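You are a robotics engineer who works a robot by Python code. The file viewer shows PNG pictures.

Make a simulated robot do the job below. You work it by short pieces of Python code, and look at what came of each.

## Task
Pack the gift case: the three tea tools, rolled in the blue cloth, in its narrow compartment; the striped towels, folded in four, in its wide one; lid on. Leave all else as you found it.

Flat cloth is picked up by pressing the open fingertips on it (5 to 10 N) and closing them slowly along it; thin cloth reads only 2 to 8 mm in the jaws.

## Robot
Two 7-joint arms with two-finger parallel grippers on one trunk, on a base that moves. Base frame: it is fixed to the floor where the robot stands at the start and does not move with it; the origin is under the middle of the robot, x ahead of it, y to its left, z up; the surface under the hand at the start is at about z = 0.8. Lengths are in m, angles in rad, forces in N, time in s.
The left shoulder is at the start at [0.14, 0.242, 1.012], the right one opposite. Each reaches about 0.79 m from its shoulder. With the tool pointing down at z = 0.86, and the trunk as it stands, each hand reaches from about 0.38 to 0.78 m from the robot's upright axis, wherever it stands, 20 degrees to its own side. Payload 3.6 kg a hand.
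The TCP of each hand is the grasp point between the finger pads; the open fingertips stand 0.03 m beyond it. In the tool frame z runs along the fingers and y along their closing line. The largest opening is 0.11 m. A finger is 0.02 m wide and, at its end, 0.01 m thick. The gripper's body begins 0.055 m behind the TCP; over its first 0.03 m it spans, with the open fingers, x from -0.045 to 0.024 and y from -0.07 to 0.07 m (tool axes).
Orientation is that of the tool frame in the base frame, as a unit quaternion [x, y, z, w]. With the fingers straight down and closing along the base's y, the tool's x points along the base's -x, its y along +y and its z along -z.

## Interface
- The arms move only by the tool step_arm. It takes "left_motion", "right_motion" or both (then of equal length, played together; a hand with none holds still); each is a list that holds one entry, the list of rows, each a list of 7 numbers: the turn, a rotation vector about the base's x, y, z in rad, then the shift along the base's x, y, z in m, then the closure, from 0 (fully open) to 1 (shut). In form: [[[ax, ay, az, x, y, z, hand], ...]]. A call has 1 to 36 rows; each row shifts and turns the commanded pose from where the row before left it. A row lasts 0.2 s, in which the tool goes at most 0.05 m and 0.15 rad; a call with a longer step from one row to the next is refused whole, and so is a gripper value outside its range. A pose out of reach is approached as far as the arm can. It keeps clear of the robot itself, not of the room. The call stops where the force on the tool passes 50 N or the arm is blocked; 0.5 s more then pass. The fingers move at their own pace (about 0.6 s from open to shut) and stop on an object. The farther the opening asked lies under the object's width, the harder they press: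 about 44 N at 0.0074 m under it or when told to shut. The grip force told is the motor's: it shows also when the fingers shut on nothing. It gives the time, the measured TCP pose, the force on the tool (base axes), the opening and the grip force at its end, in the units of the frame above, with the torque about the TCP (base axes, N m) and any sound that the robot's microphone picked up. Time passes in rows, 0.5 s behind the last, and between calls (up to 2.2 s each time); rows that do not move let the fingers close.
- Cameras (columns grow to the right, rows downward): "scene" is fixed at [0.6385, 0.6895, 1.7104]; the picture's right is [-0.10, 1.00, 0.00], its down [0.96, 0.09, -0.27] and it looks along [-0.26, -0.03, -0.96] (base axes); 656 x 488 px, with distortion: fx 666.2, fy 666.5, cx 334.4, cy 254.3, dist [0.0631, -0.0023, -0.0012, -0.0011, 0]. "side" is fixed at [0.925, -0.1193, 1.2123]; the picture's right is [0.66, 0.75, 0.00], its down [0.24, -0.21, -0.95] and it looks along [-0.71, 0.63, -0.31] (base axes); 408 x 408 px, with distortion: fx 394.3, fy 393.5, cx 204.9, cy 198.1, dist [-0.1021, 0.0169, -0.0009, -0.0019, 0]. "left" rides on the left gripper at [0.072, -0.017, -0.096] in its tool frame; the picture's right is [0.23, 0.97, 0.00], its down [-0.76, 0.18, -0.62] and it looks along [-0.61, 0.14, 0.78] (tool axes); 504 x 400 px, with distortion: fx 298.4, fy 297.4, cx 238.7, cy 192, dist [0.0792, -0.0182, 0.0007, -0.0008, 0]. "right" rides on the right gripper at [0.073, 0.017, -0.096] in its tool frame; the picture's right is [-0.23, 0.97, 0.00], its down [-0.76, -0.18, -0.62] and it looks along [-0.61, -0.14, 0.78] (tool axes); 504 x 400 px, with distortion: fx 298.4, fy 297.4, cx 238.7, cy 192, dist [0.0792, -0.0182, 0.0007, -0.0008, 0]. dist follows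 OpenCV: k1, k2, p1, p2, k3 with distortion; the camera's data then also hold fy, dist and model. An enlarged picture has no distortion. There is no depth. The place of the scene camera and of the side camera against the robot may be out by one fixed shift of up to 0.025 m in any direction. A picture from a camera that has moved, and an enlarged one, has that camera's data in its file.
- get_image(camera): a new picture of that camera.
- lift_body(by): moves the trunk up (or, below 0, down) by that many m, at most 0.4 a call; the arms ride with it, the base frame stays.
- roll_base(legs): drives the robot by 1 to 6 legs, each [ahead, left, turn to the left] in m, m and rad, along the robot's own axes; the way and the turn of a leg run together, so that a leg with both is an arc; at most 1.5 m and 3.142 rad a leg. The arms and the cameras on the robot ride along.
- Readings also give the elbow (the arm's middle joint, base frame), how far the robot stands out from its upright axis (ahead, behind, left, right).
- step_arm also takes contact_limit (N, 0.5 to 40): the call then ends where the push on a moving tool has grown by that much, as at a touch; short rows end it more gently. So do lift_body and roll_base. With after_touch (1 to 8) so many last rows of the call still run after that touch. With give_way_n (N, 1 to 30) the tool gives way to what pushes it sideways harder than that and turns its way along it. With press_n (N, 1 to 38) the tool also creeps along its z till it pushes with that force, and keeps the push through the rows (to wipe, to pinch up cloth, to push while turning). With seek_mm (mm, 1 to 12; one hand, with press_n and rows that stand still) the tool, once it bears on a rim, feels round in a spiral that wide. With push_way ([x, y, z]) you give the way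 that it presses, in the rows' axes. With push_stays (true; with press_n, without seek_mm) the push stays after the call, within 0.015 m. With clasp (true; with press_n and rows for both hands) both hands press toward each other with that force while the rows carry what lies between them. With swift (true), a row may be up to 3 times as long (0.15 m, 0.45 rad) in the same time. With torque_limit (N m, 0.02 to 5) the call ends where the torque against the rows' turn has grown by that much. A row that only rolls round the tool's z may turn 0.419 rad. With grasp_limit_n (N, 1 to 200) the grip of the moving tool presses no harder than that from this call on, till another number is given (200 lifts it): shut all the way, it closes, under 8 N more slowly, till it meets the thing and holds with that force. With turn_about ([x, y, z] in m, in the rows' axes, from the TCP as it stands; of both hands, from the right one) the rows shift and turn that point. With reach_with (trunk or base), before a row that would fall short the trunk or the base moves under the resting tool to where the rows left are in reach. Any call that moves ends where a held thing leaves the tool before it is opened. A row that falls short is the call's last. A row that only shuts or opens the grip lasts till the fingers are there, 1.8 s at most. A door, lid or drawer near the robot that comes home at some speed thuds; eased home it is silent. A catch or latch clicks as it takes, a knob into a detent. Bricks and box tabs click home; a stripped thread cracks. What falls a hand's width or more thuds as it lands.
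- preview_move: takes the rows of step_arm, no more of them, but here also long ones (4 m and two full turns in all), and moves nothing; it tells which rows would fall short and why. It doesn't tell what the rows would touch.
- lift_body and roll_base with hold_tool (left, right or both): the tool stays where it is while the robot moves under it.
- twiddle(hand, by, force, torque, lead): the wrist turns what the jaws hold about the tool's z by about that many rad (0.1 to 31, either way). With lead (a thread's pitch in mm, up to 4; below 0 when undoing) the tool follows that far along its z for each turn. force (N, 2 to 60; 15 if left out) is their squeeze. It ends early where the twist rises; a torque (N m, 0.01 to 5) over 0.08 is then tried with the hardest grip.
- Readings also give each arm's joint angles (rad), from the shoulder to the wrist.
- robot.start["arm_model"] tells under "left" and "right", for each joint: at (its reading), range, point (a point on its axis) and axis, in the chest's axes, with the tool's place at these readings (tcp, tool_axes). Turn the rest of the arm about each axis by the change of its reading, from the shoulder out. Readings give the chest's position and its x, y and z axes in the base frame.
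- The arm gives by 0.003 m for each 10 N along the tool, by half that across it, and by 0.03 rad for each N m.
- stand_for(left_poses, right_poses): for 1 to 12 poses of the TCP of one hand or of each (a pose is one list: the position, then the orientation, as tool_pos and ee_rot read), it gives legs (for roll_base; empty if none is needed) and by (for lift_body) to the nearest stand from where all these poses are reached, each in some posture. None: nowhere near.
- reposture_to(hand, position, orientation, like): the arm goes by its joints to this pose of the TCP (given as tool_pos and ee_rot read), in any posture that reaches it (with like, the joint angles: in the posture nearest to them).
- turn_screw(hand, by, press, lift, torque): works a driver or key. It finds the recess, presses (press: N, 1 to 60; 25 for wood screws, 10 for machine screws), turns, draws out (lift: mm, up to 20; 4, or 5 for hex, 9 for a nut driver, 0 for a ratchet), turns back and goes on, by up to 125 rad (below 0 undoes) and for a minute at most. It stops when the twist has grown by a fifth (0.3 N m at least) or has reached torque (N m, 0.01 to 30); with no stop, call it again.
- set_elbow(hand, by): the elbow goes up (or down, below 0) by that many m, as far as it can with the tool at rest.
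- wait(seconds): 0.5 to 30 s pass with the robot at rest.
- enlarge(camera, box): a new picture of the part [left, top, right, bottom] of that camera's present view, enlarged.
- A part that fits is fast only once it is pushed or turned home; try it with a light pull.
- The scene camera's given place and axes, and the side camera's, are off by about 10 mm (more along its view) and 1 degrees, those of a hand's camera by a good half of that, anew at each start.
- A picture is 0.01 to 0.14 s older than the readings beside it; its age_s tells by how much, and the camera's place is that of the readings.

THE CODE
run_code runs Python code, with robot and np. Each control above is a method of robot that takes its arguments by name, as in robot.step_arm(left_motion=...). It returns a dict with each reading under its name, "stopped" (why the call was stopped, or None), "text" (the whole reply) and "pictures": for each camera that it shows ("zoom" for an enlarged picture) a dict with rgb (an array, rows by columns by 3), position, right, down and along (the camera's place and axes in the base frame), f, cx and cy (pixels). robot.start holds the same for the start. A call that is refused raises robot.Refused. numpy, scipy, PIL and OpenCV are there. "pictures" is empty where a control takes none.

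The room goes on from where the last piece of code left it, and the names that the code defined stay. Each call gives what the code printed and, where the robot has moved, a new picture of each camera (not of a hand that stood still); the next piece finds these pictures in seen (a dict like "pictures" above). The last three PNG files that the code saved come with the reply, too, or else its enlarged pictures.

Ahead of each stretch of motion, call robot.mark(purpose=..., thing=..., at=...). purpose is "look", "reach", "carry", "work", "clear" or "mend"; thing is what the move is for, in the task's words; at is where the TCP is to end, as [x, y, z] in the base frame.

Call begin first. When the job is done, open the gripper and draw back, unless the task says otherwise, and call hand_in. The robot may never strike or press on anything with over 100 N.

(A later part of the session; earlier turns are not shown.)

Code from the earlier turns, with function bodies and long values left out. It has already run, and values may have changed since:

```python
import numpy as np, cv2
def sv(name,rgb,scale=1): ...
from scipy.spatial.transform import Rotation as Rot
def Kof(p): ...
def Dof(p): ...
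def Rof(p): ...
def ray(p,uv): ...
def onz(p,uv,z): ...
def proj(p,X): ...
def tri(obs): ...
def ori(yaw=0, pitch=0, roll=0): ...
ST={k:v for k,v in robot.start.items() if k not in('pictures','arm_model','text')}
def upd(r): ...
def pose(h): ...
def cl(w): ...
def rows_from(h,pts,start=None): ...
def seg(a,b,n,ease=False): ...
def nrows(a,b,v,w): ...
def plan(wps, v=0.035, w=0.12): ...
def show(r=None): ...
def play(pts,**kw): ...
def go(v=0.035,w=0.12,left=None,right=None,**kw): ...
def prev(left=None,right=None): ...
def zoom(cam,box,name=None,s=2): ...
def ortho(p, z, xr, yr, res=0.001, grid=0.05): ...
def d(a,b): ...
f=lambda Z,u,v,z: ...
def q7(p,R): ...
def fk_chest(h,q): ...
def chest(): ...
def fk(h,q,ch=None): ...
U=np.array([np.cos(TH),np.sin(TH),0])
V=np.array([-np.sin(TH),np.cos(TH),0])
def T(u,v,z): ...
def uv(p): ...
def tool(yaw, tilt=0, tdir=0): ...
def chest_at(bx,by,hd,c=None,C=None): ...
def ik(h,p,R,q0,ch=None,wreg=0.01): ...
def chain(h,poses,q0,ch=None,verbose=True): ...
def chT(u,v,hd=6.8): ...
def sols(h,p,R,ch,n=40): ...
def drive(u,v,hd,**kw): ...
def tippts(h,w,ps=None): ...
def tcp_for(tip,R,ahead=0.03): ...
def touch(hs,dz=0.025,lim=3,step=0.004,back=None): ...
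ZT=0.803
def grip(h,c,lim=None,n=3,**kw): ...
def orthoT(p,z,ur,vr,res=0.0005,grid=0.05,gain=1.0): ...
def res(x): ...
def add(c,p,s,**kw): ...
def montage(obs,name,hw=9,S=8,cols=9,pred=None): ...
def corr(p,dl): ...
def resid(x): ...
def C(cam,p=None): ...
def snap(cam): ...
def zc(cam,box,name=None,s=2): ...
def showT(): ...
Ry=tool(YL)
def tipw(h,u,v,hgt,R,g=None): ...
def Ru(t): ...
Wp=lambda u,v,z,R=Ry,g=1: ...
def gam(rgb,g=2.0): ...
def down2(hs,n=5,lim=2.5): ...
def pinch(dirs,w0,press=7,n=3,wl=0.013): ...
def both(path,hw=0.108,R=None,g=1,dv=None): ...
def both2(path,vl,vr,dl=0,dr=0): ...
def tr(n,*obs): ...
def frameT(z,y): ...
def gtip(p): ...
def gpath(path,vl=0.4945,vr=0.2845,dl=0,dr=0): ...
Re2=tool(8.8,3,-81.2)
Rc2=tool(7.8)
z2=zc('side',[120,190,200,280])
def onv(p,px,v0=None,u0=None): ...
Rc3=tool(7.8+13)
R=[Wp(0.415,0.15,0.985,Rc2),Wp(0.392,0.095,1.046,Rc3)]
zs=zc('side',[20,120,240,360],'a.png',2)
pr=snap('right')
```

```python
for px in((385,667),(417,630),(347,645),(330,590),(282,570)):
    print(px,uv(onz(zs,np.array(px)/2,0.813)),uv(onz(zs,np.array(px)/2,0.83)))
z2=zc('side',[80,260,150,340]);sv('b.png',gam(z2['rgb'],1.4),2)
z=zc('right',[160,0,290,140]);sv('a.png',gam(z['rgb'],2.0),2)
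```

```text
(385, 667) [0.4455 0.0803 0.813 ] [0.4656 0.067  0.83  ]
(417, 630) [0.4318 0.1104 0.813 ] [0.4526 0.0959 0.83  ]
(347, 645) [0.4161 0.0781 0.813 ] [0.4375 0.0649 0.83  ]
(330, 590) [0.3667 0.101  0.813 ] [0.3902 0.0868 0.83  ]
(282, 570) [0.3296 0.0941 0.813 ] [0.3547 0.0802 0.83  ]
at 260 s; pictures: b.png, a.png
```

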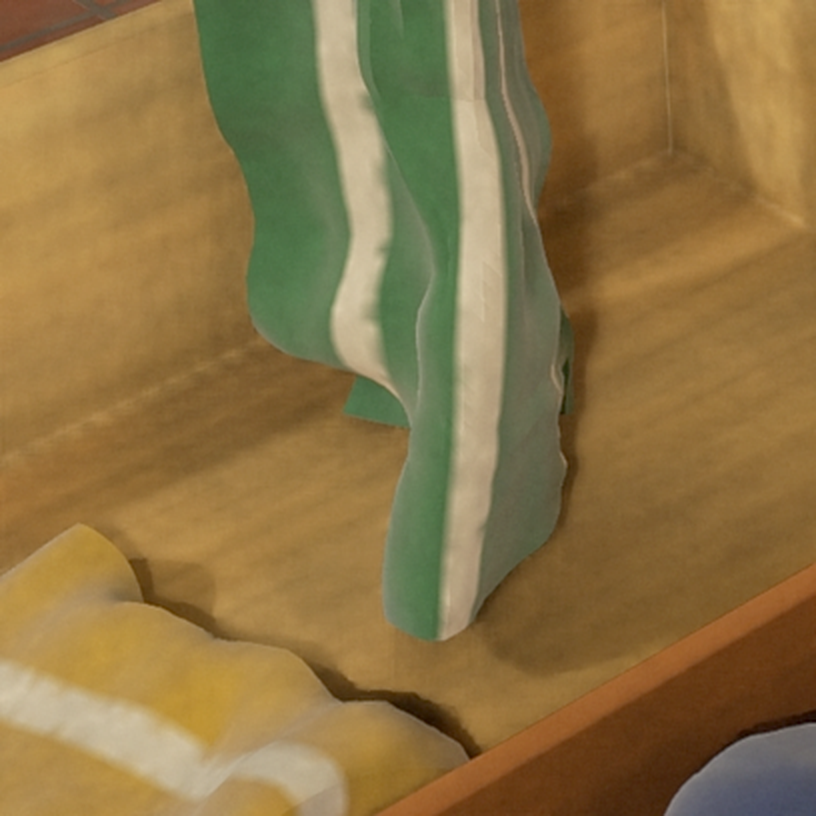

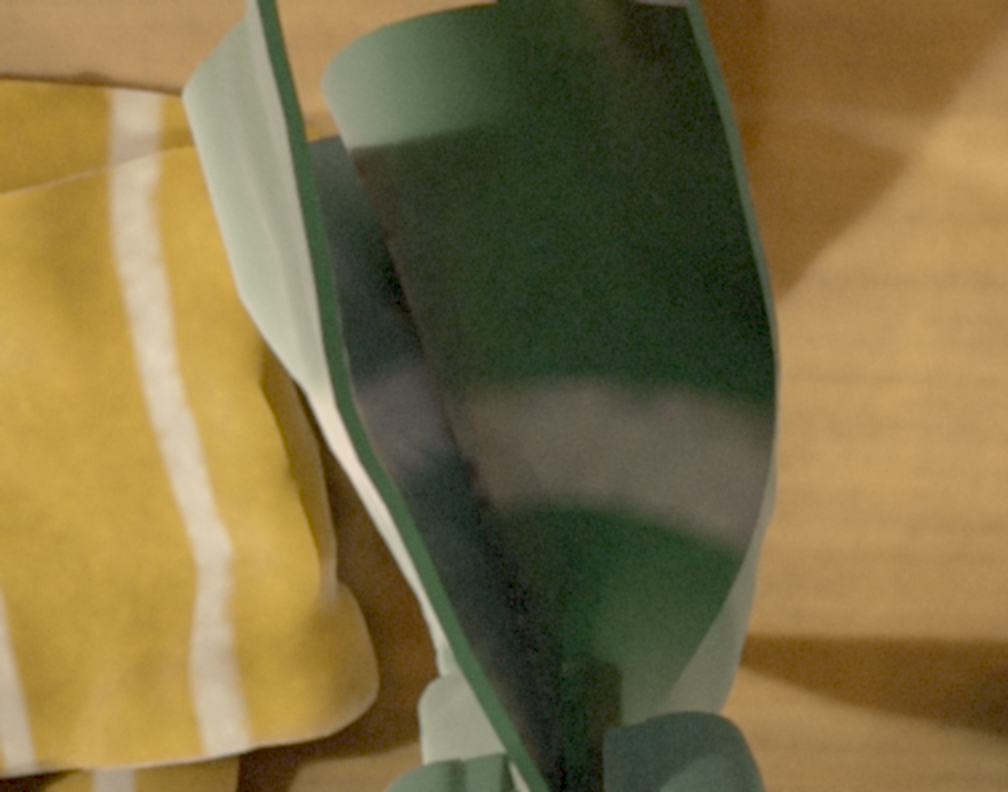

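```python
Rc4=tool(7.8+13-180);Rc5=tool(7.8-180)
R=[Wp(0.405,0.10,1.085,tool(5)),Wp(0.435,0.115,1.09,tool(-70)),Wp(0.462,0.15,1.085,tool(-145)),Wp(0.468,0.168,1.06,Rc4)]
prev(right=R)
robot.mark(purpose='mend',thing='green striped towel',at=list(map(float,R[-1][0])))
go(v=0.02,w=0.14,right=R)
showT()
zs=zc('side',[60,120,280,360],'a.png',2)
pr=snap('right');sv('b.png',gam(pr['rgb'],1.6),1.8)
```

```text
every row is in reach
>> right joints allow a turn about the tool's z of: [2.793, -3.316]
left uvz [0.5106 0.74   0.9681] tip [0.5106 0.74   0.9381] F [-0.5, -0.4, -0.2] w 0.0308 gf 0.0 elb [0.169, 0.9409, 1.1472] q [1.754, 1.26, -1.531, 2.011, 2.231, -1.962, -0.182]
right uvz [0.468  0.168  1.0899] tip [0.4679 0.168  1.0599] F [-0.4, 0.1, -0.5] w 0.0027 gf 16.8 elb [0.349, -0.05, 1.2451] q [2.267, 0.934, -1.693, 2.14, -1.831, 2.026, 0.29]
t 265.8 stopped None
at 266 s; pictures: scene, right, side, a.png, b.png
```

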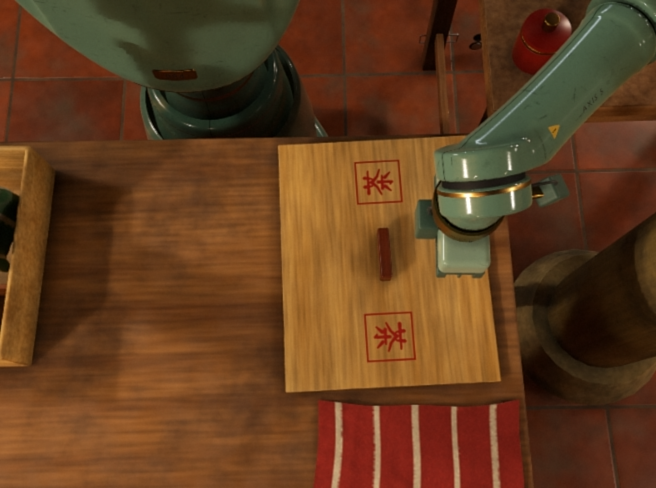

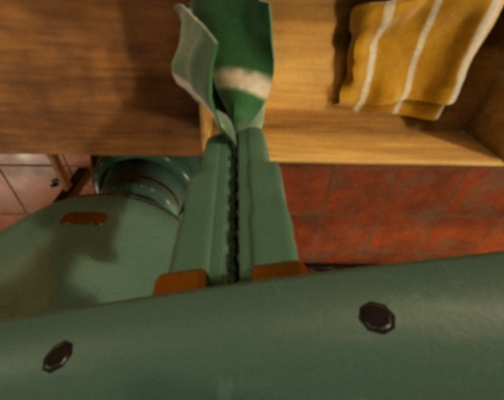

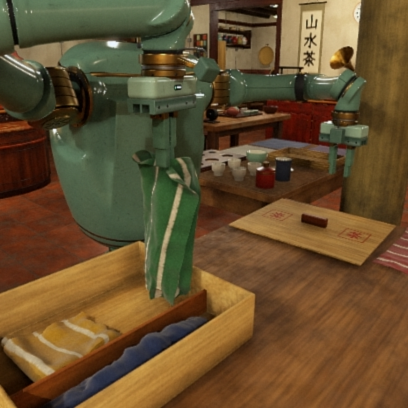

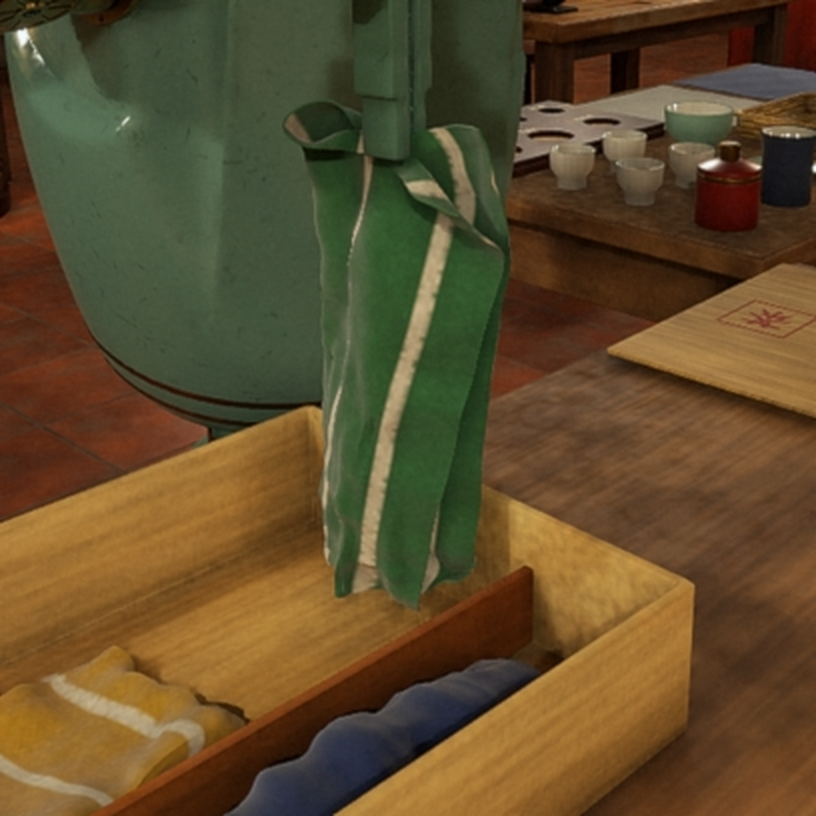

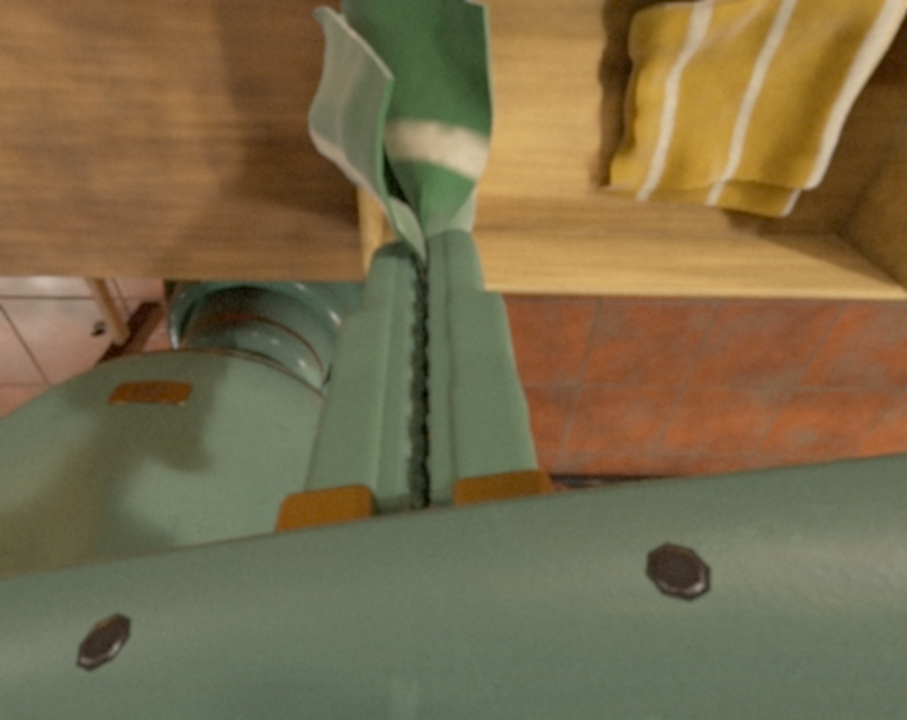

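```python
z2=zc('side',[125,125,210,210]);sv('a.png',gam(z2['rgb'],1.5),2)
z=zc('right',[170,40,300,170]);sv('b.png',gam(z['rgb'],1.7),2)
z3=zc('scene',[0,150,90,300]);sv('c.png',gam(z3['rgb'],1.7),1.5)
```

```text
at 267 s; pictures: a.png, b.png, c.png
```

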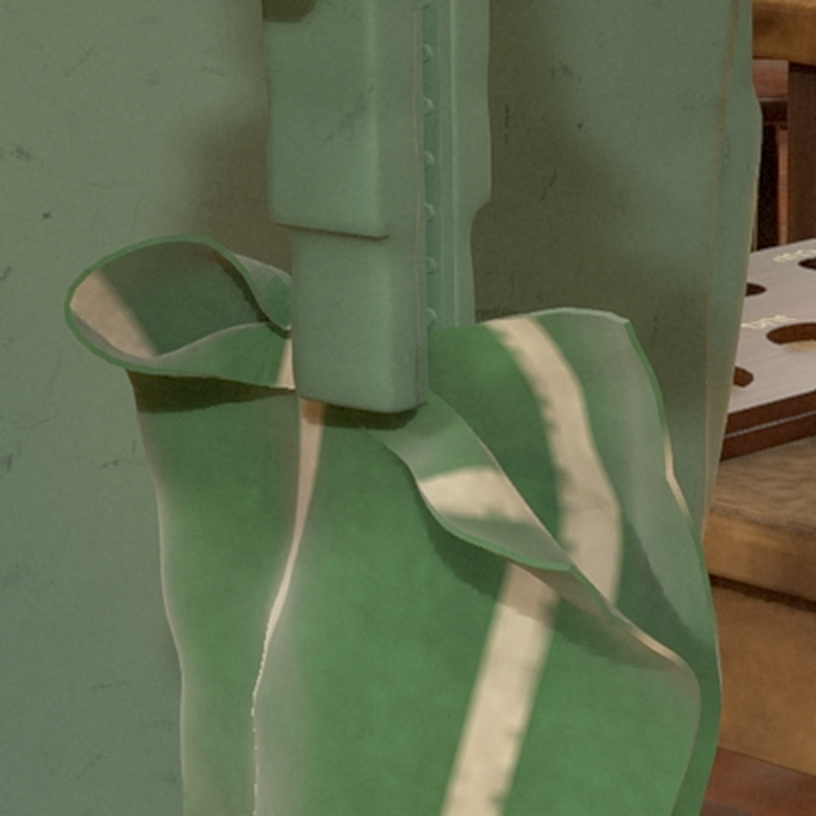

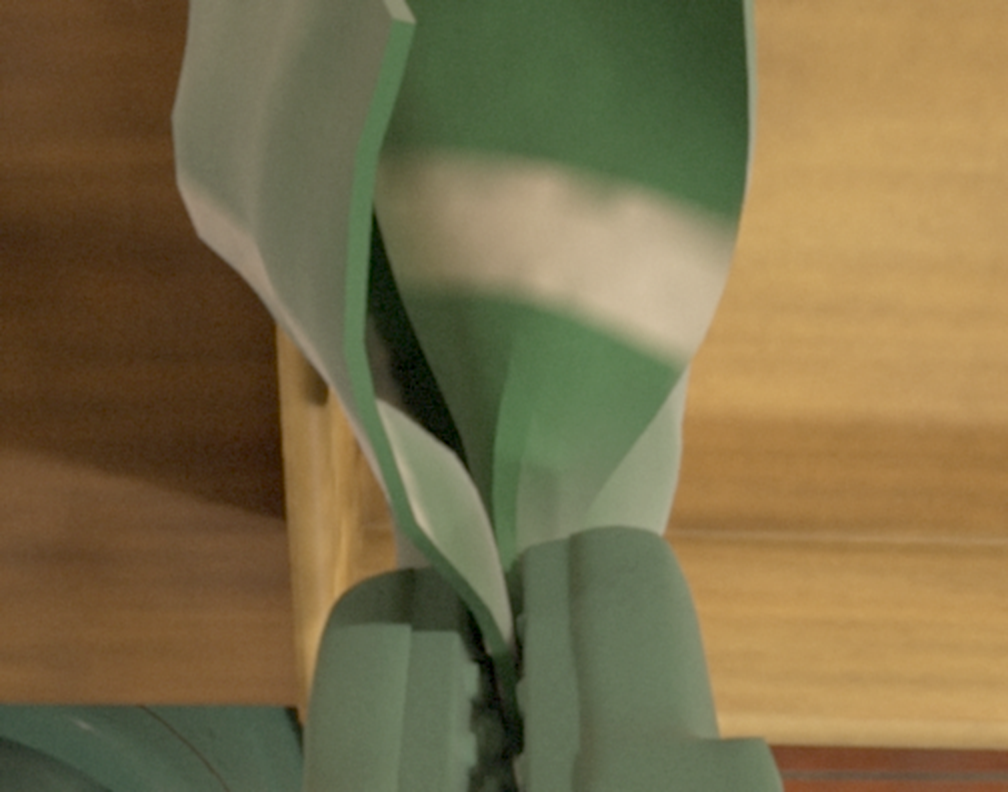

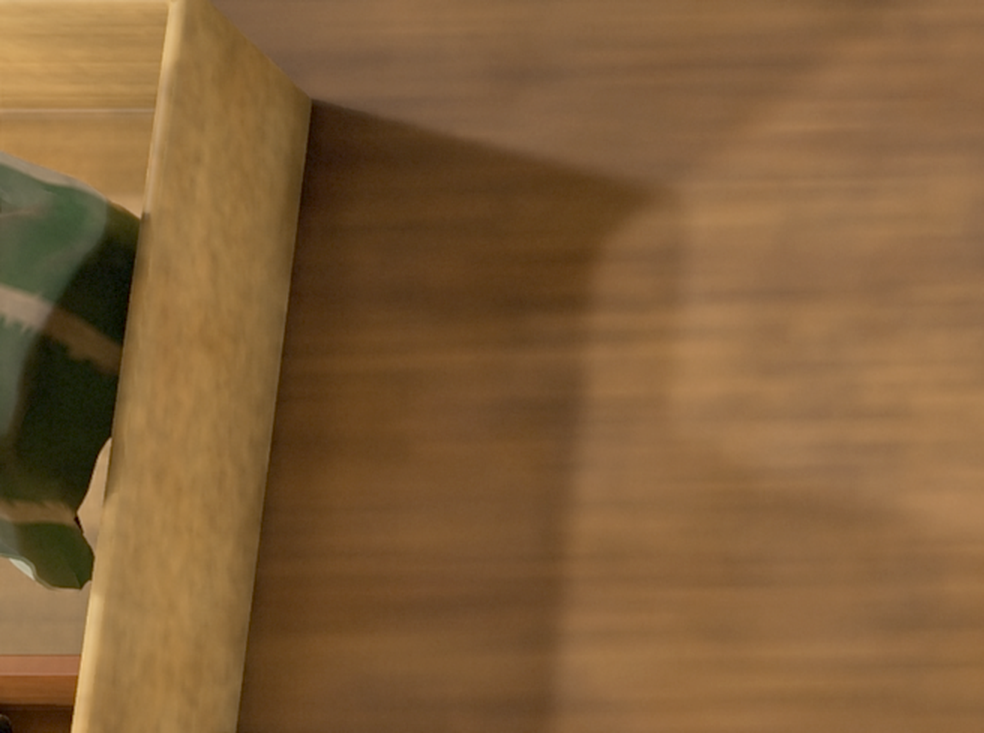

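```python
R=[Wp(0.466,0.168,1.048,Rc4),Wp(0.463,0.145,1.024,Rc4),Wp(0.445,0.04,0.915,tool(7.8+5-180)),Wp(0.436,-0.04,0.852,Rc5)]
prev(right=R)
robot.mark(purpose='work',thing='green striped towel',at=list(map(float,R[-1][0])))
go(v=[0.012,0.015,0.02,0.018],right=R)
showT()
zs=zc('side',[0,200,230,400],'a.png',2)
pr=snap('right');sv('b.png',orthoT(pr,0.815,(0.33,0.55),(-0.10,0.22),0.0004,0.02,1.5))
z3=zc('scene',[0,150,90,300]);sv('c.png',gam(z3['rgb'],1.7),1.2)
```

```text
every row is in reach
>> right joints allow a turn about the tool's z of: [2.793, -2.967]
left uvz [0.5105 0.7401 0.968 ] tip [0.5105 0.74   0.938 ] F [-0.4, -0.4, -0.3] w 0.0308 gf 0.1 elb [0.1689, 0.9412, 1.1481] q [1.752, 1.26, -1.531, 2.009, 2.229, -1.96, -0.183]
right uvz [ 0.4358 -0.0399  0.8822] tip [ 0.4357 -0.0399  0.8522] F [-0.1, 0.6, -0.6] w 0.0027 gf 17.5 elb [0.204, -0.1459, 1.1391] q [1.915, 1.569, -1.991, 2.131, -2.192, 1.616, 0.075]
t 271.4 stopped None
at 271 s; pictures: scene, right, side, a.png, b.png, c.png
```

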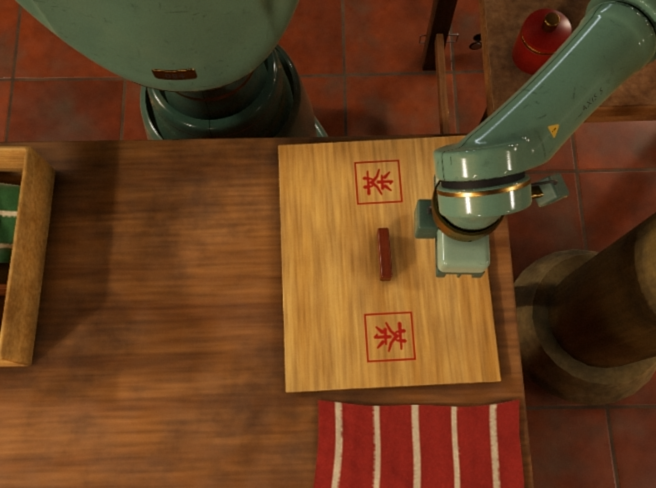

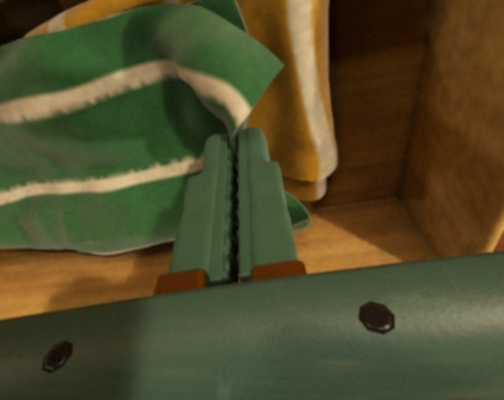

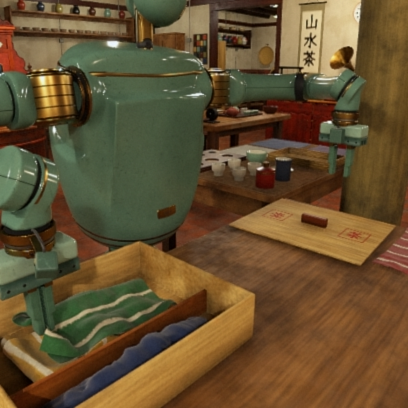

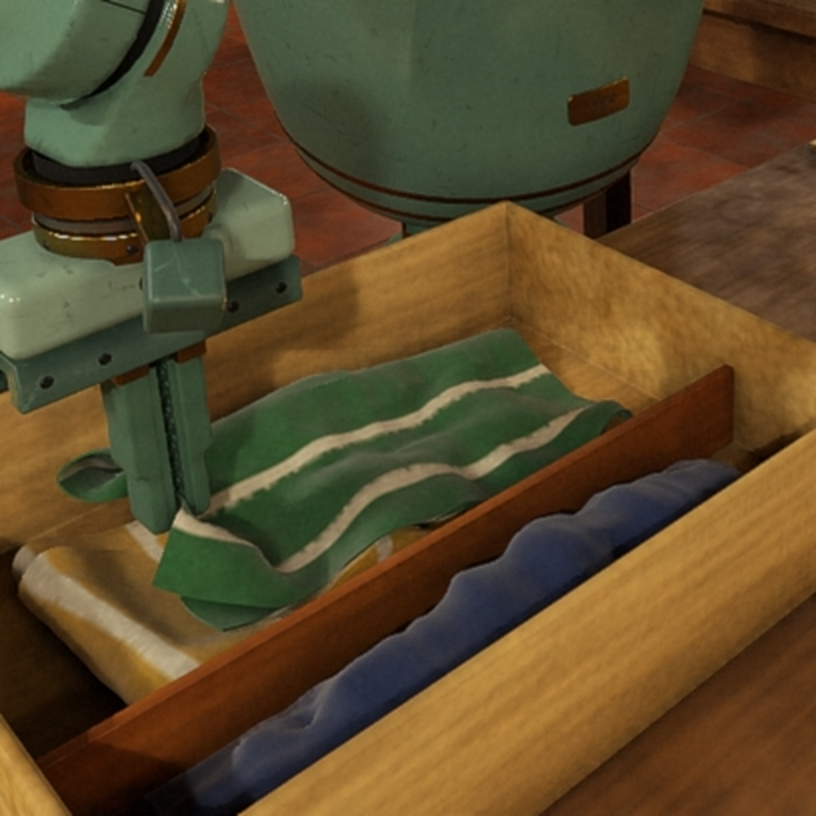

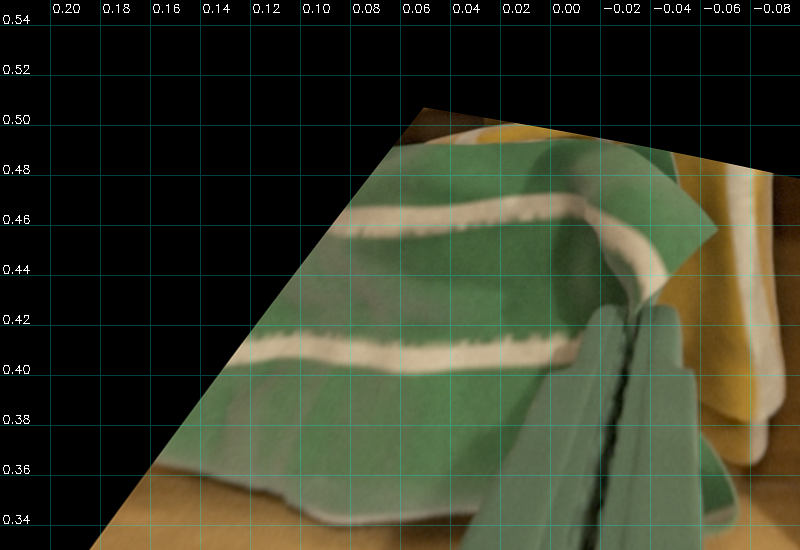

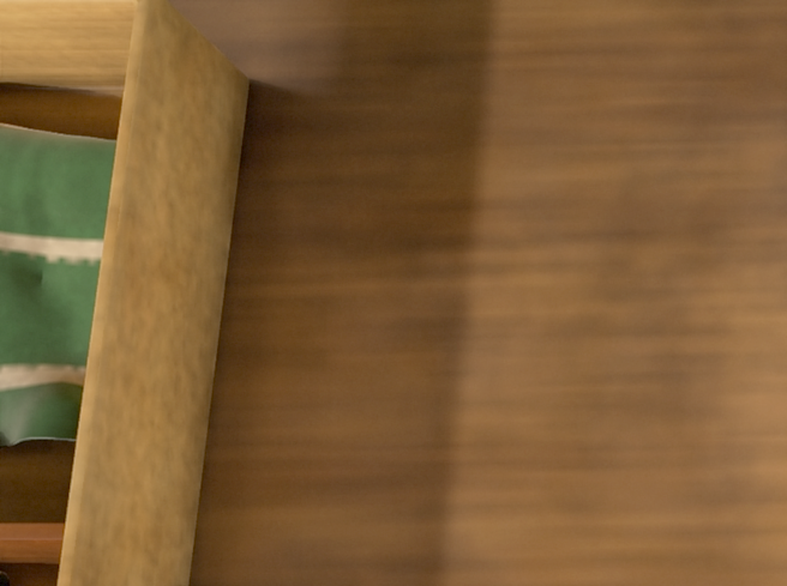

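```python
for px,z in(((514,331),0.822),((548,369),0.816),((590,402),0.818),((632,414),0.813)):
    print(px,uv(onz(zs,np.array(px)/2,z)))
for px,z in(((115,140),0.82),((100,250),0.816),((85,378),0.818),((75,440),0.813),((0,125),0.82)):
    print(px,uv(onz(z3,np.array(px)/1.2,z)))
```

```text
(514, 331) [0.3795 0.1787 0.822 ]
(548, 369) [0.4165 0.1721 0.816 ]
(590, 402) [0.4595 0.1643 0.818 ]
(632, 414) [0.4779 0.1768 0.813 ]
(115, 140) [0.3777 0.1711 0.82  ]
(100, 250) [0.4179 0.1688 0.816 ]
(85, 378) [0.4658 0.1703 0.818 ]
(75, 440) [0.4869 0.167  0.813 ]
(0, 125) [0.3718 0.129  0.82  ]
at 271 s; pictures: none, as the robot has not moved
```

```python
R=[Wp(0.436,-0.012,0.885,Rc5),Wp(0.436,0.05,0.912,Rc5),Wp(0.435,0.10,0.893,Rc5),Wp(0.434,0.134,0.86,Rc5),Wp(0.434,0.145,0.828,Rc5)]
robot.mark(purpose='work',thing='green striped towel',at=list(map(float,R[-1][0])))
go(v=0.018,right=R)
showT()
zs=zc('side',[60,230,230,380],'a.png',2)
pr=snap('right');sv('b.png',orthoT(pr,0.817,(0.33,0.55),(-0.02,0.22),0.0003,0.02,1.5))
```

```text
>> right joints allow a turn about the tool's z of: [2.618, -4.014]
left uvz [0.5107 0.74   0.968 ] tip [0.5107 0.74   0.938 ] F [-0.6, -0.1, -0.5] w 0.0308 gf 0.1 elb [0.169, 0.9423, 1.1461] q [1.761, 1.262, -1.529, 2.012, 2.238, -1.969, -0.178]
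right uvz [0.4345 0.1451 0.8581] tip [0.4346 0.1451 0.8281] F [0.1, 0.2, 0.3] w 0.0027 gf 17.1 elb [0.349, -0.0721, 1.1391] q [1.791, 1.044, -1.991, 2.327, -2.279, 1.518, 0.859]
t 274.8 stopped None
at 275 s; pictures: scene, right, side, a.png, b.png
```

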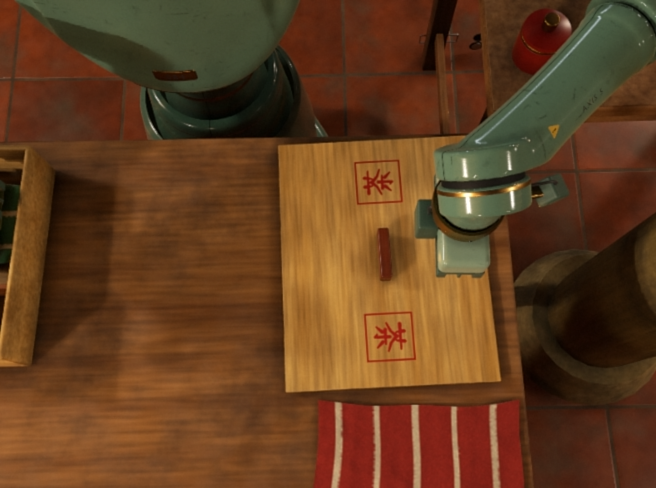

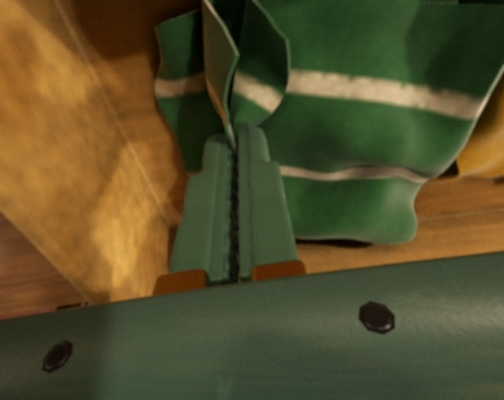

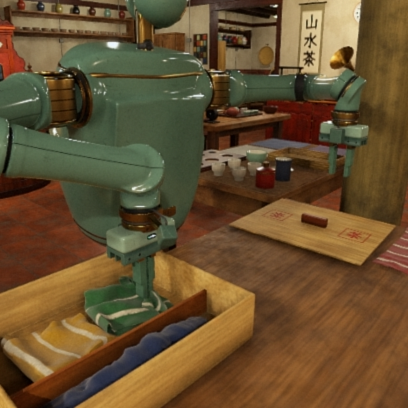

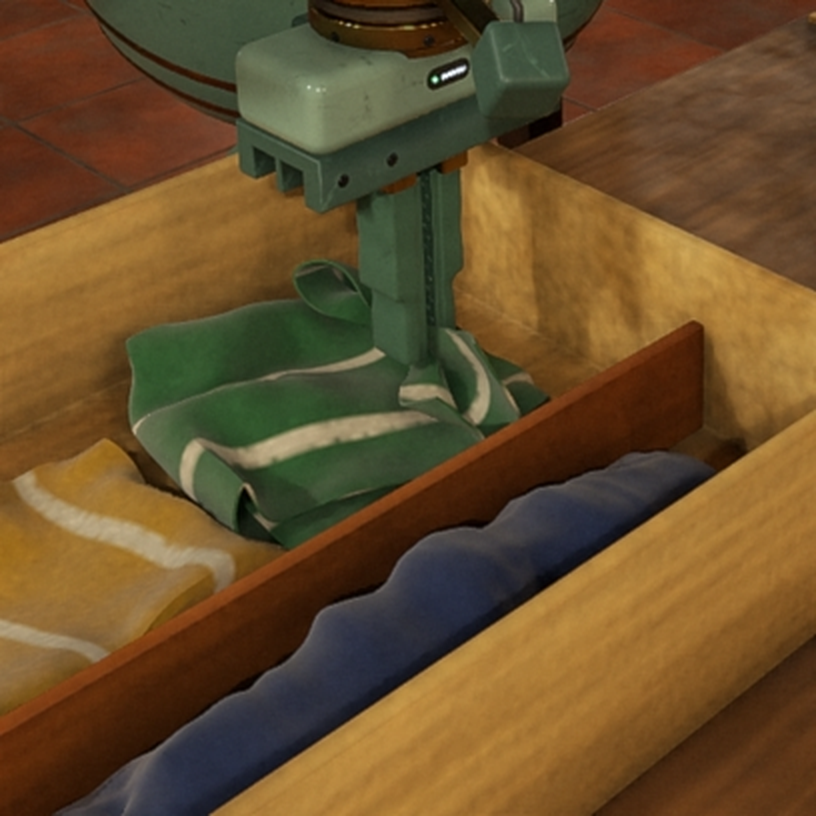

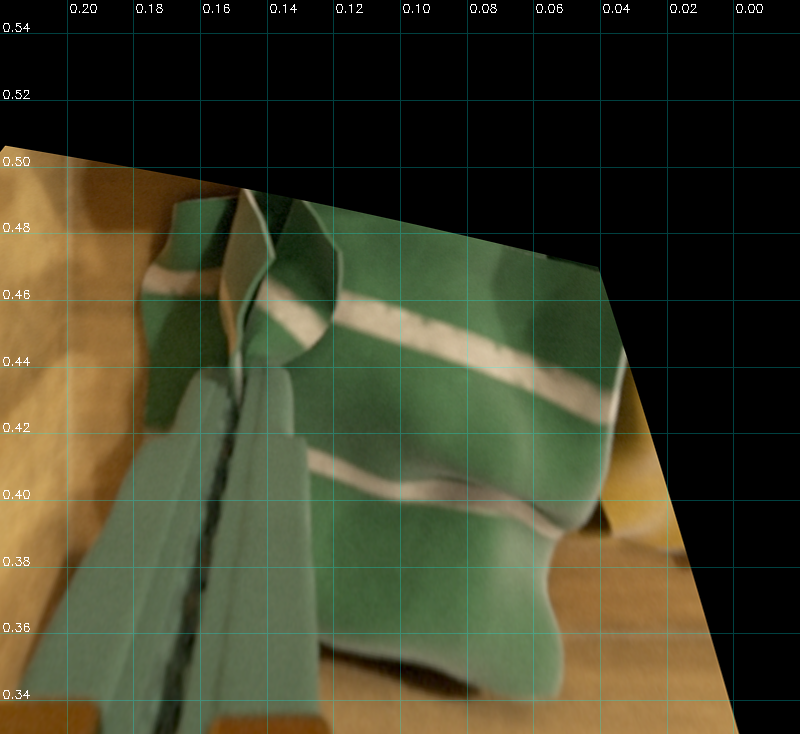

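```python
c=cl(0.016)
R=[Wp(0.434,0.146,0.826,Rc5,c),Wp(0.434,0.148,0.825,Rc5,c),Wp(0.434,0.168,0.824,Rc5,c),Wp(0.434,0.168,0.86,Rc5,c),Wp(0.44,0.16,0.93,Rc5,c)]
robot.mark(purpose='clear',thing='green striped towel',at=list(map(float,R[-1][0])))
go(v=[0.002,0.001,0.008,0.02,0.03],right=R)
showT()
zs=zc('side',[60,230,230,380],'a.png',2)
pr=snap('right');sv('b.png',orthoT(pr,0.822,(0.33,0.55),(-0.02,0.22),0.0003,0.02,1.5))
```

```text
>> right joints allow a turn about the tool's z of: [2.793, -3.84]
left uvz [0.5107 0.7399 0.9678] tip [0.5107 0.7399 0.9378] F [-0.6, -0.3, -0.2] w 0.0308 gf 0.1 elb [0.1689, 0.9411, 1.147] q [1.754, 1.26, -1.531, 2.009, 2.231, -1.962, -0.183]
right uvz [0.4395 0.1594 0.9599] tip [0.4396 0.1593 0.9299] F [-0.3, -0.1, -0.8] w 0.016 gf 0.1 elb [0.3482, -0.0691, 1.186] q [2.014, 1.028, -1.845, 2.367, -2.049, 1.731, 0.766]
t 278.2 stopped None
at 278 s; pictures: scene, right, side, a.png, b.png
```

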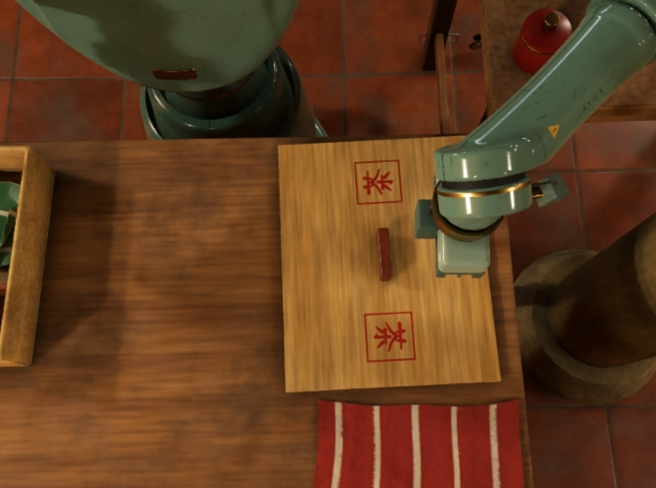

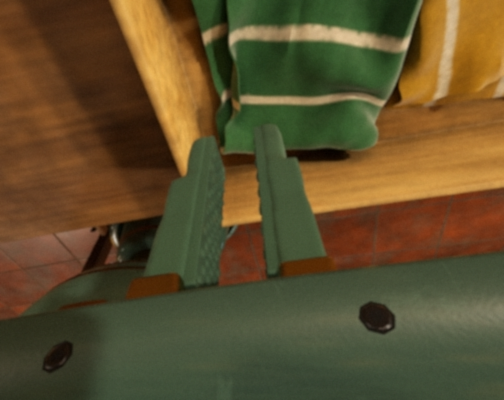

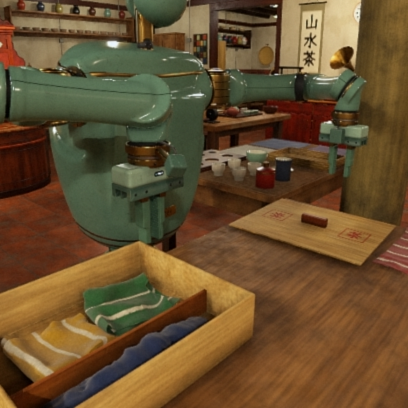

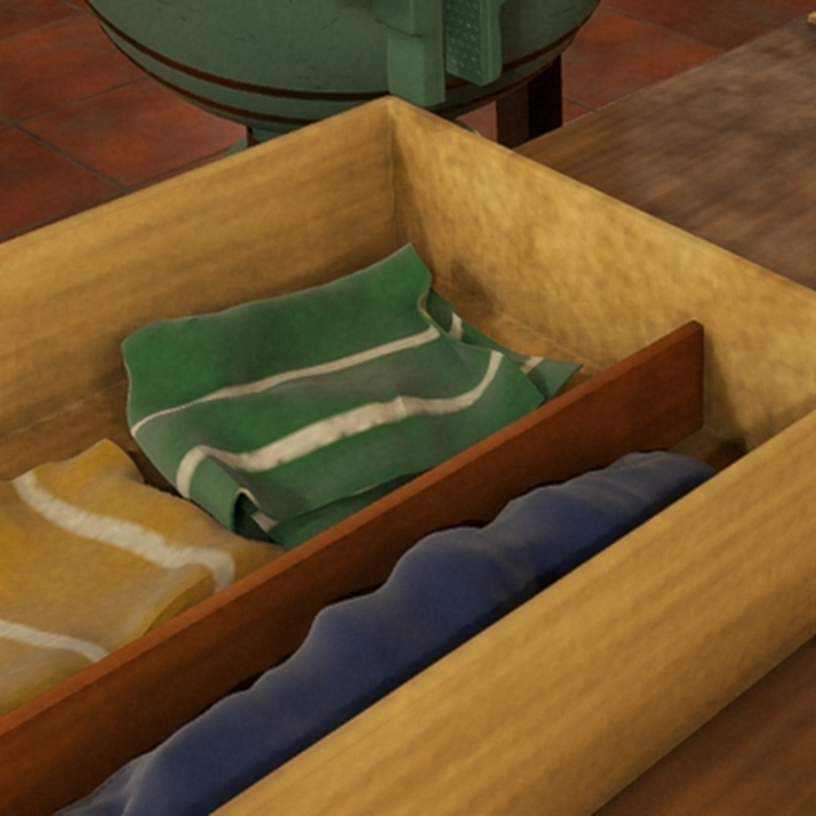

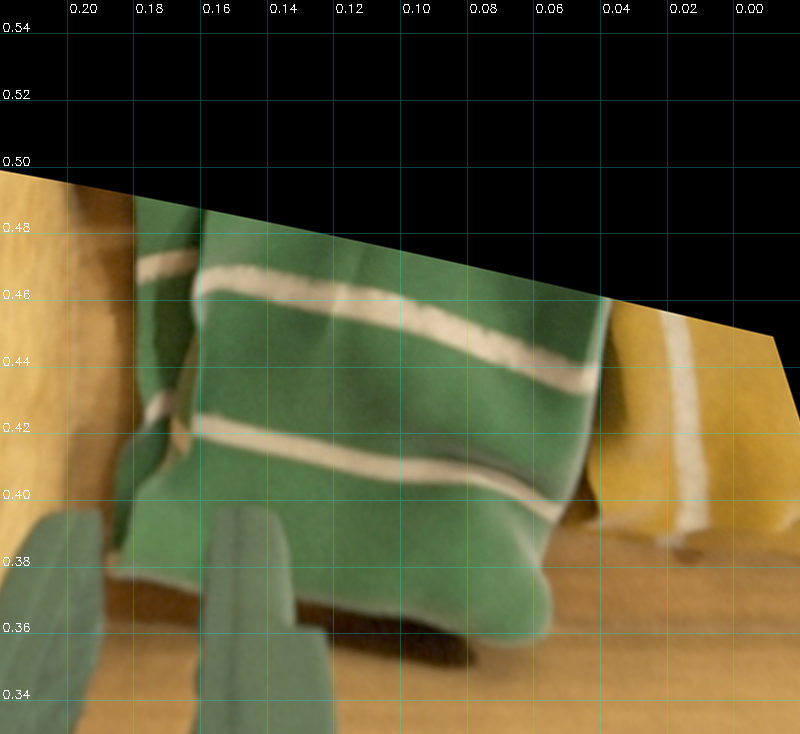

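```python
tr('dbl corner',(zs,(130,337),2),(pr,(374,146),1))
tr('top end corner',(zs,(411,243),2),(pr,(219,151),1))
tr('stripe end',(zs,(132,431),2),(pr,(384,104),1))
ps=snap('scene')
sv('a.png',orthoT(ps,ZT,(0.25,0.85),(0.2,0.95),0.0007,0.05,1.2))
print(ST['robot x, y, heading'],[ (k,v) for k,v in ST.items() if 'stands' in k or 'chest' in k or 'trunk' in k])
```

```text
dbl corner [0.3689 0.0631 0.8405] [0.0012 0.0012]
top end corner [0.3855 0.1844 0.8356] [0.0036 0.0036]
stripe end [0.391  0.0489 0.8174] [0.0019 0.0019]
[0.0265, 0.3904, 0.119] [('trunk travel left (down, up)', [-0.262, 0.501]), ('stands out', [0.5, 0.33, 0.6, 0.56]), ('chest position', [0.0911, 0.3982, 1.1497]), ('chest axes', [[0.976, 0.117, -0.1834], [-0.119, 0.9929, 0.0], [0.1821, 0.0218, 0.983]])]
at 278 s; pictures: a.png
```

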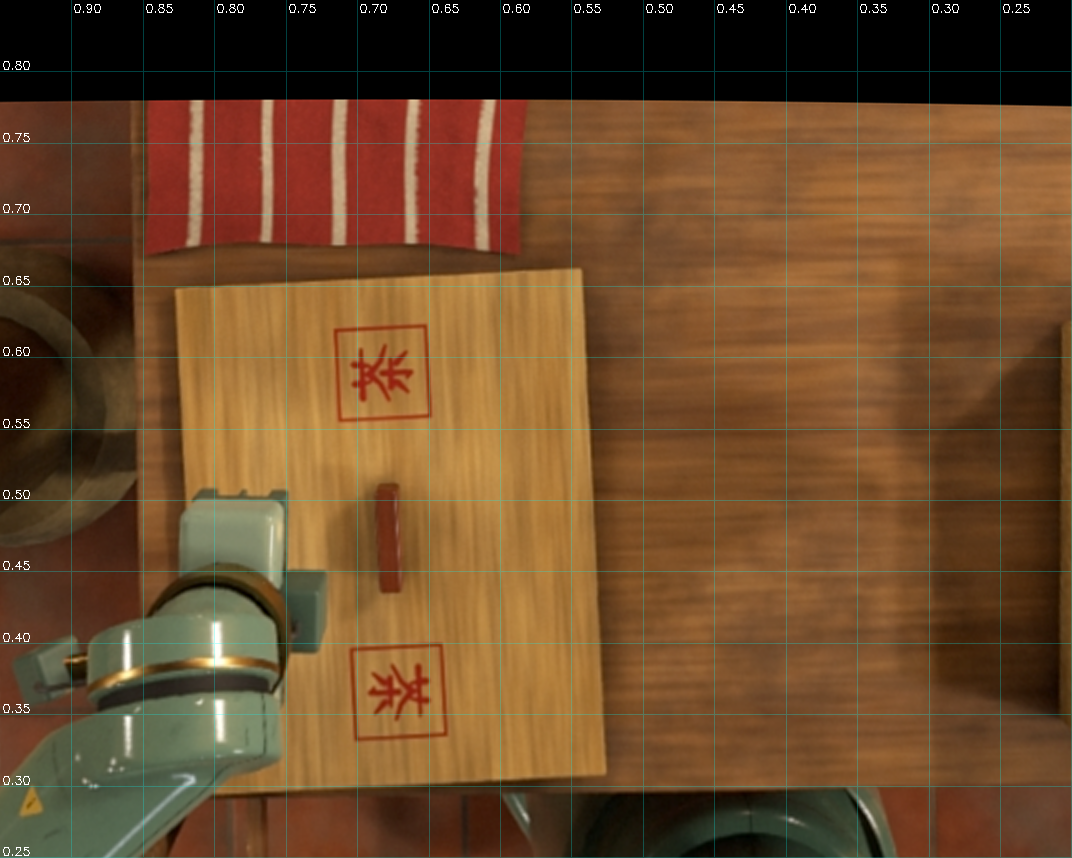

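```python
ch=chT(0.12,0.52,16.8)
qL=ST['left_joint angles'];qR=ST['right_joint angles']
P=lambda w:(w[0],w[1])
print('LEFT')
q0L,_,_,_=ik('left',*P(tipw('left',0.693,0.827,0.10,Ry)),qL,ch)
q,w=chain('left',[P(tipw('left',0.693,0.827,0.10,Ry)),P(tipw('left',0.693,0.827,0.0,Ry)),P(tipw('left',0.71,0.827,0.0,Ry)),P(tipw('left',0.69,0.82,0.29,Ry)),P(tipw('left',0.465,0.495,0.29,Ry)),P(tipw('left',0.465,0.495,0.23,Ry)),P(tipw('left',0.63,0.495,0.09,Ry)),P(tipw('left',0.46,0.495,0.005,Ry)),P(tipw('left',0.62,0.75,0.14,Ry))],q0L,ch)
print('RIGHT')
q0R,_,_,_=ik('right',*P(tipw('right',0.693,0.61,0.10,Ry)),[1.9,0,-1.9,1.4,-1.85,1.5,-0.7],ch)
q,w=chain('right',[P(tipw('right',0.693,0.61,0.10,Ry)),P(tipw('right',0.693,0.61,0.0,Ry)),P(tipw('right',0.71,0.61,0.0,Ry)),P(tipw('right',0.69,0.61,0.29,Ry)),P(tipw('right',0.465,0.28,0.29,Ry)),P(tipw('right',0.465,0.28,0.23,Ry)),P(tipw('right',0.63,0.28,0.09,Ry)),P(tipw('right',0.46,0.28,0.005,Ry)),P(tipw('right',0.53,0.5,0.0,Re2)),P(Wp(0.49,0.29,1.14,Rc2)),P(Wp(0.40,-0.10,1.14,Rc3)),P(Wp(0.40,-0.10,1.06,Rc3)),P(Wp(0.435,0.1,0.87,Rc2)),P(Wp(0.435,-0.09,0.85,Rc2))],q0R,ch)
# pillar
pl=snap('left');print(pl['position'])
sv('a.png',ps['rgb'][0:488,400:656],2)
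```

```text
LEFT
[0.59  0.903 0.928] err 0.000 q [ 1.68  0.49 -1.51  1.17  2.11 -1.9  -0.45] elb [0.31 0.99 1.12] d 0.53
[0.59  0.903 0.828] err 0.000 q [ 1.5   0.44 -1.52  1.06  1.91 -1.69 -0.6 ] elb [0.31 0.97 1.07] d 0.55
[0.607 0.905 0.828] err 0.000 q [ 1.51  0.37 -1.51  0.92  1.91 -1.69 -0.67] elb [0.33 0.95 1.07] d 0.56
[0.588 0.896 1.118] err 0.000 q [ 2.07  0.4  -1.58  1.01  2.59 -2.28 -0.29] elb [0.32 0.96 1.23] d 0.55
[0.403 0.547 1.118] err 0.000 q [ 2.34 -0.02 -1.56  1.69  2.71 -1.81  0.52] elb [0.33 0.83 1.31] d 0.44
[0.403 0.547 1.058] err 0.000 q [ 2.22 -0.03 -1.62  1.78  2.53 -1.7   0.54] elb [0.35 0.83 1.28] d 0.42
[0.567 0.566 0.918] err 0.000 q [ 1.8  -0.2  -1.77  1.08  2.22 -1.69  0.04] elb [0.38 0.79 1.15] d 0.54
[0.398 0.546 0.833] err 0.000 q [ 1.74 -0.11 -1.94  1.78  1.88 -1.44  0.58] elb [0.38 0.82 1.13] d 0.42
[0.527 0.818 0.968] err 0.000 q [ 1.95  0.53 -1.79  1.61  2.26 -1.73 -0.16] elb [0.3  1.   1.19] d 0.46
RIGHT
[0.616 0.688 0.934] err 0.000 q [ 1.9   0.05 -1.91  1.08 -1.76  1.62 -0.9 ] elb [0.5  0.43 1.18] d 0.55
[0.616 0.688 0.834] err 0.000 q [ 1.7   0.   -1.95  0.98 -1.82  1.46 -0.87] elb [0.5  0.44 1.12] d 0.56
[0.633 0.69  0.834] err 0.000 q [ 1.69 -0.04 -1.95  0.85 -1.8   1.48 -0.96] elb [0.5  0.45 1.11] d 0.57
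[0.613 0.687 1.124] err 0.000 q [ 2.24 -0.02 -1.9   0.87 -1.67  2.01 -1.23] elb [0.47 0.44 1.28] d 0.57
[0.429 0.333 1.124] err 0.000 q [ 2.68  1.3  -1.83  2.38 -1.78  2.29 -1.1 ] elb [0.37 0.06 1.23] d 0.28
[0.429 0.333 1.064] err 0.004 q [ 2.51  1.37 -1.86  2.48 -1.86  2.14 -1.01] elb [0.37 0.06 1.2 ] d 0.25
[0.592 0.353 0.924] err 0.000 q [ 2.05  1.11 -2.02  1.96 -2.    1.61 -1.06] elb [0.44 0.11 1.18] d 0.38
[0.424 0.332 0.839] err 0.007 q [ 1.79  1.34 -2.14  2.48 -2.42  1.48 -0.62] elb [0.39 0.07 1.13] d 0.25
[0.467 0.561 0.834] err 0.000 q [ 1.84  0.39 -2.07  2.   -2.08  1.38 -1.78] elb [0.52 0.32 1.15] d 0.37
[0.452 0.346 1.17 ] err 0.000 q [ 2.82  1.16 -1.95  2.2  -1.73  2.31 -2.78] elb [0.37 0.08 1.27] d 0.33
[ 0.409 -0.052  1.17 ] err 0.183 q [ 0.8   2.54 -0.97  2.19 -1.96  1.15 -2.97] elb [0.15 0.1  1.35] d 0.33
[ 0.409 -0.052  1.09 ] err 0.144 q [ 0.57  2.54 -1.18  2.19 -1.91  0.73 -2.97] elb [0.19 0.11 1.37] d 0.33
[0.42  0.151 0.9  ] err 0.103 q [ 0.33  2.29 -0.96  2.38 -1.63  0.67 -2.82] elb [0.27 0.08 1.33] d 0.28
[ 0.443 -0.038  0.88 ] err 0.045 q [ 0.2   2.22 -1.2   1.98 -1.57  0.37 -2.97] elb [0.3  0.07 1.31] d 0.38
[0.3864 0.859  1.0571]
at 278 s; pictures: a.png
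```

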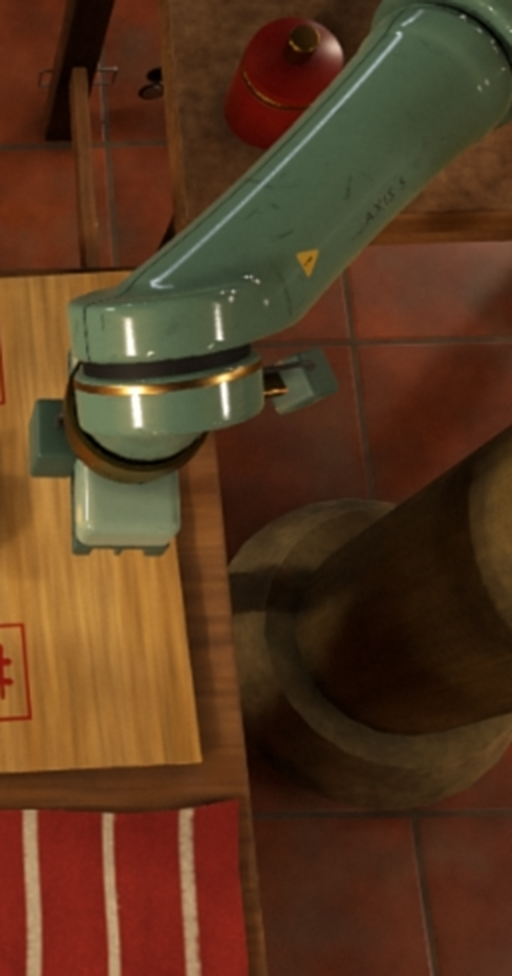

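```python
def back_to_now(w,u,v,hd):
    x,y,h=ST['robot x, y, heading'];b=T(u,v,0);Rr=Rot.from_euler('z',h-np.radians(hd))
    p=Rr.apply(w[0]-np.array([b[0],b[1],0]))+np.array([x,y,0])
    return (p,Rr*w[1],w[2])
c=cl(0.03)
wl=back_to_now(tipw('left',0.675,0.825,0.08,Ry,c),0.12,0.52,16.8)
wr=back_to_now(tipw('right',0.675,0.61,0.08,Ry,c),0.12,0.52,16.8)
print(uv(wl[0]),uv(wr[0]))
L=[tipw('left',0.57,0.69,0.13,tool(-87),c),wl];R=[Wp(0.51,0.23,0.94,tool(-143),c),wr]
prev(left=L,right=R)
robot.mark(purpose='reach',thing='red striped towel',at=list(map(float,tipw('right',0.693,0.61,0,Ry)[0])))
go(v=0.04,w=0.14,left=L,right=R)
drive(0.12,0.52,16.8)
showT();print(ST['robot x, y, heading'],uv(np.r_[ST['robot x, y, heading'][:2],0]))
pl=snap('left');pr=snap('right')
sv('a.png',orthoT(pl,ZT+0.001,(0.62,0.80),(0.70,0.90),0.00025,0.01,1.3))
sv('b.png',orthoT(pr,ZT+0.001,(0.62,0.80),(0.52,0.72),0.00025,0.01,1.3))
```

```text
[0.672  0.5887 0.9078] [0.6347 0.377  0.9137]
every row is in reach
>> left joints allow a turn about the tool's z of: [2.793, -3.84] | right joints allow a turn about the tool's z of: [4.189, -2.094]
>> [] None
left uvz [0.6727 0.8279 0.909 ] tip [0.6726 0.828  0.879 ] F [-0.5, -0.5, -0.4] w 0.0308 gf 0.0 elb [0.2968, 0.9961, 1.11] q [1.62, 0.531, -1.494, 1.265, 2.054, -1.876, -0.412]
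right uvz [0.674  0.6135 0.9141] tip [0.6741 0.6135 0.8841] F [-0.1, 0.1, -0.7] w 0.03 gf 0.1 elb [0.5059, 0.421, 1.167] q [1.85, 0.073, -1.883, 1.164, -1.831, 1.588, -0.813]
t 282.8 stopped None
[0.0569, 0.5317, 0.3] [0.1195 0.5212 0.    ]
at 283 s; pictures: scene, right, left, side, a.png, b.png
```

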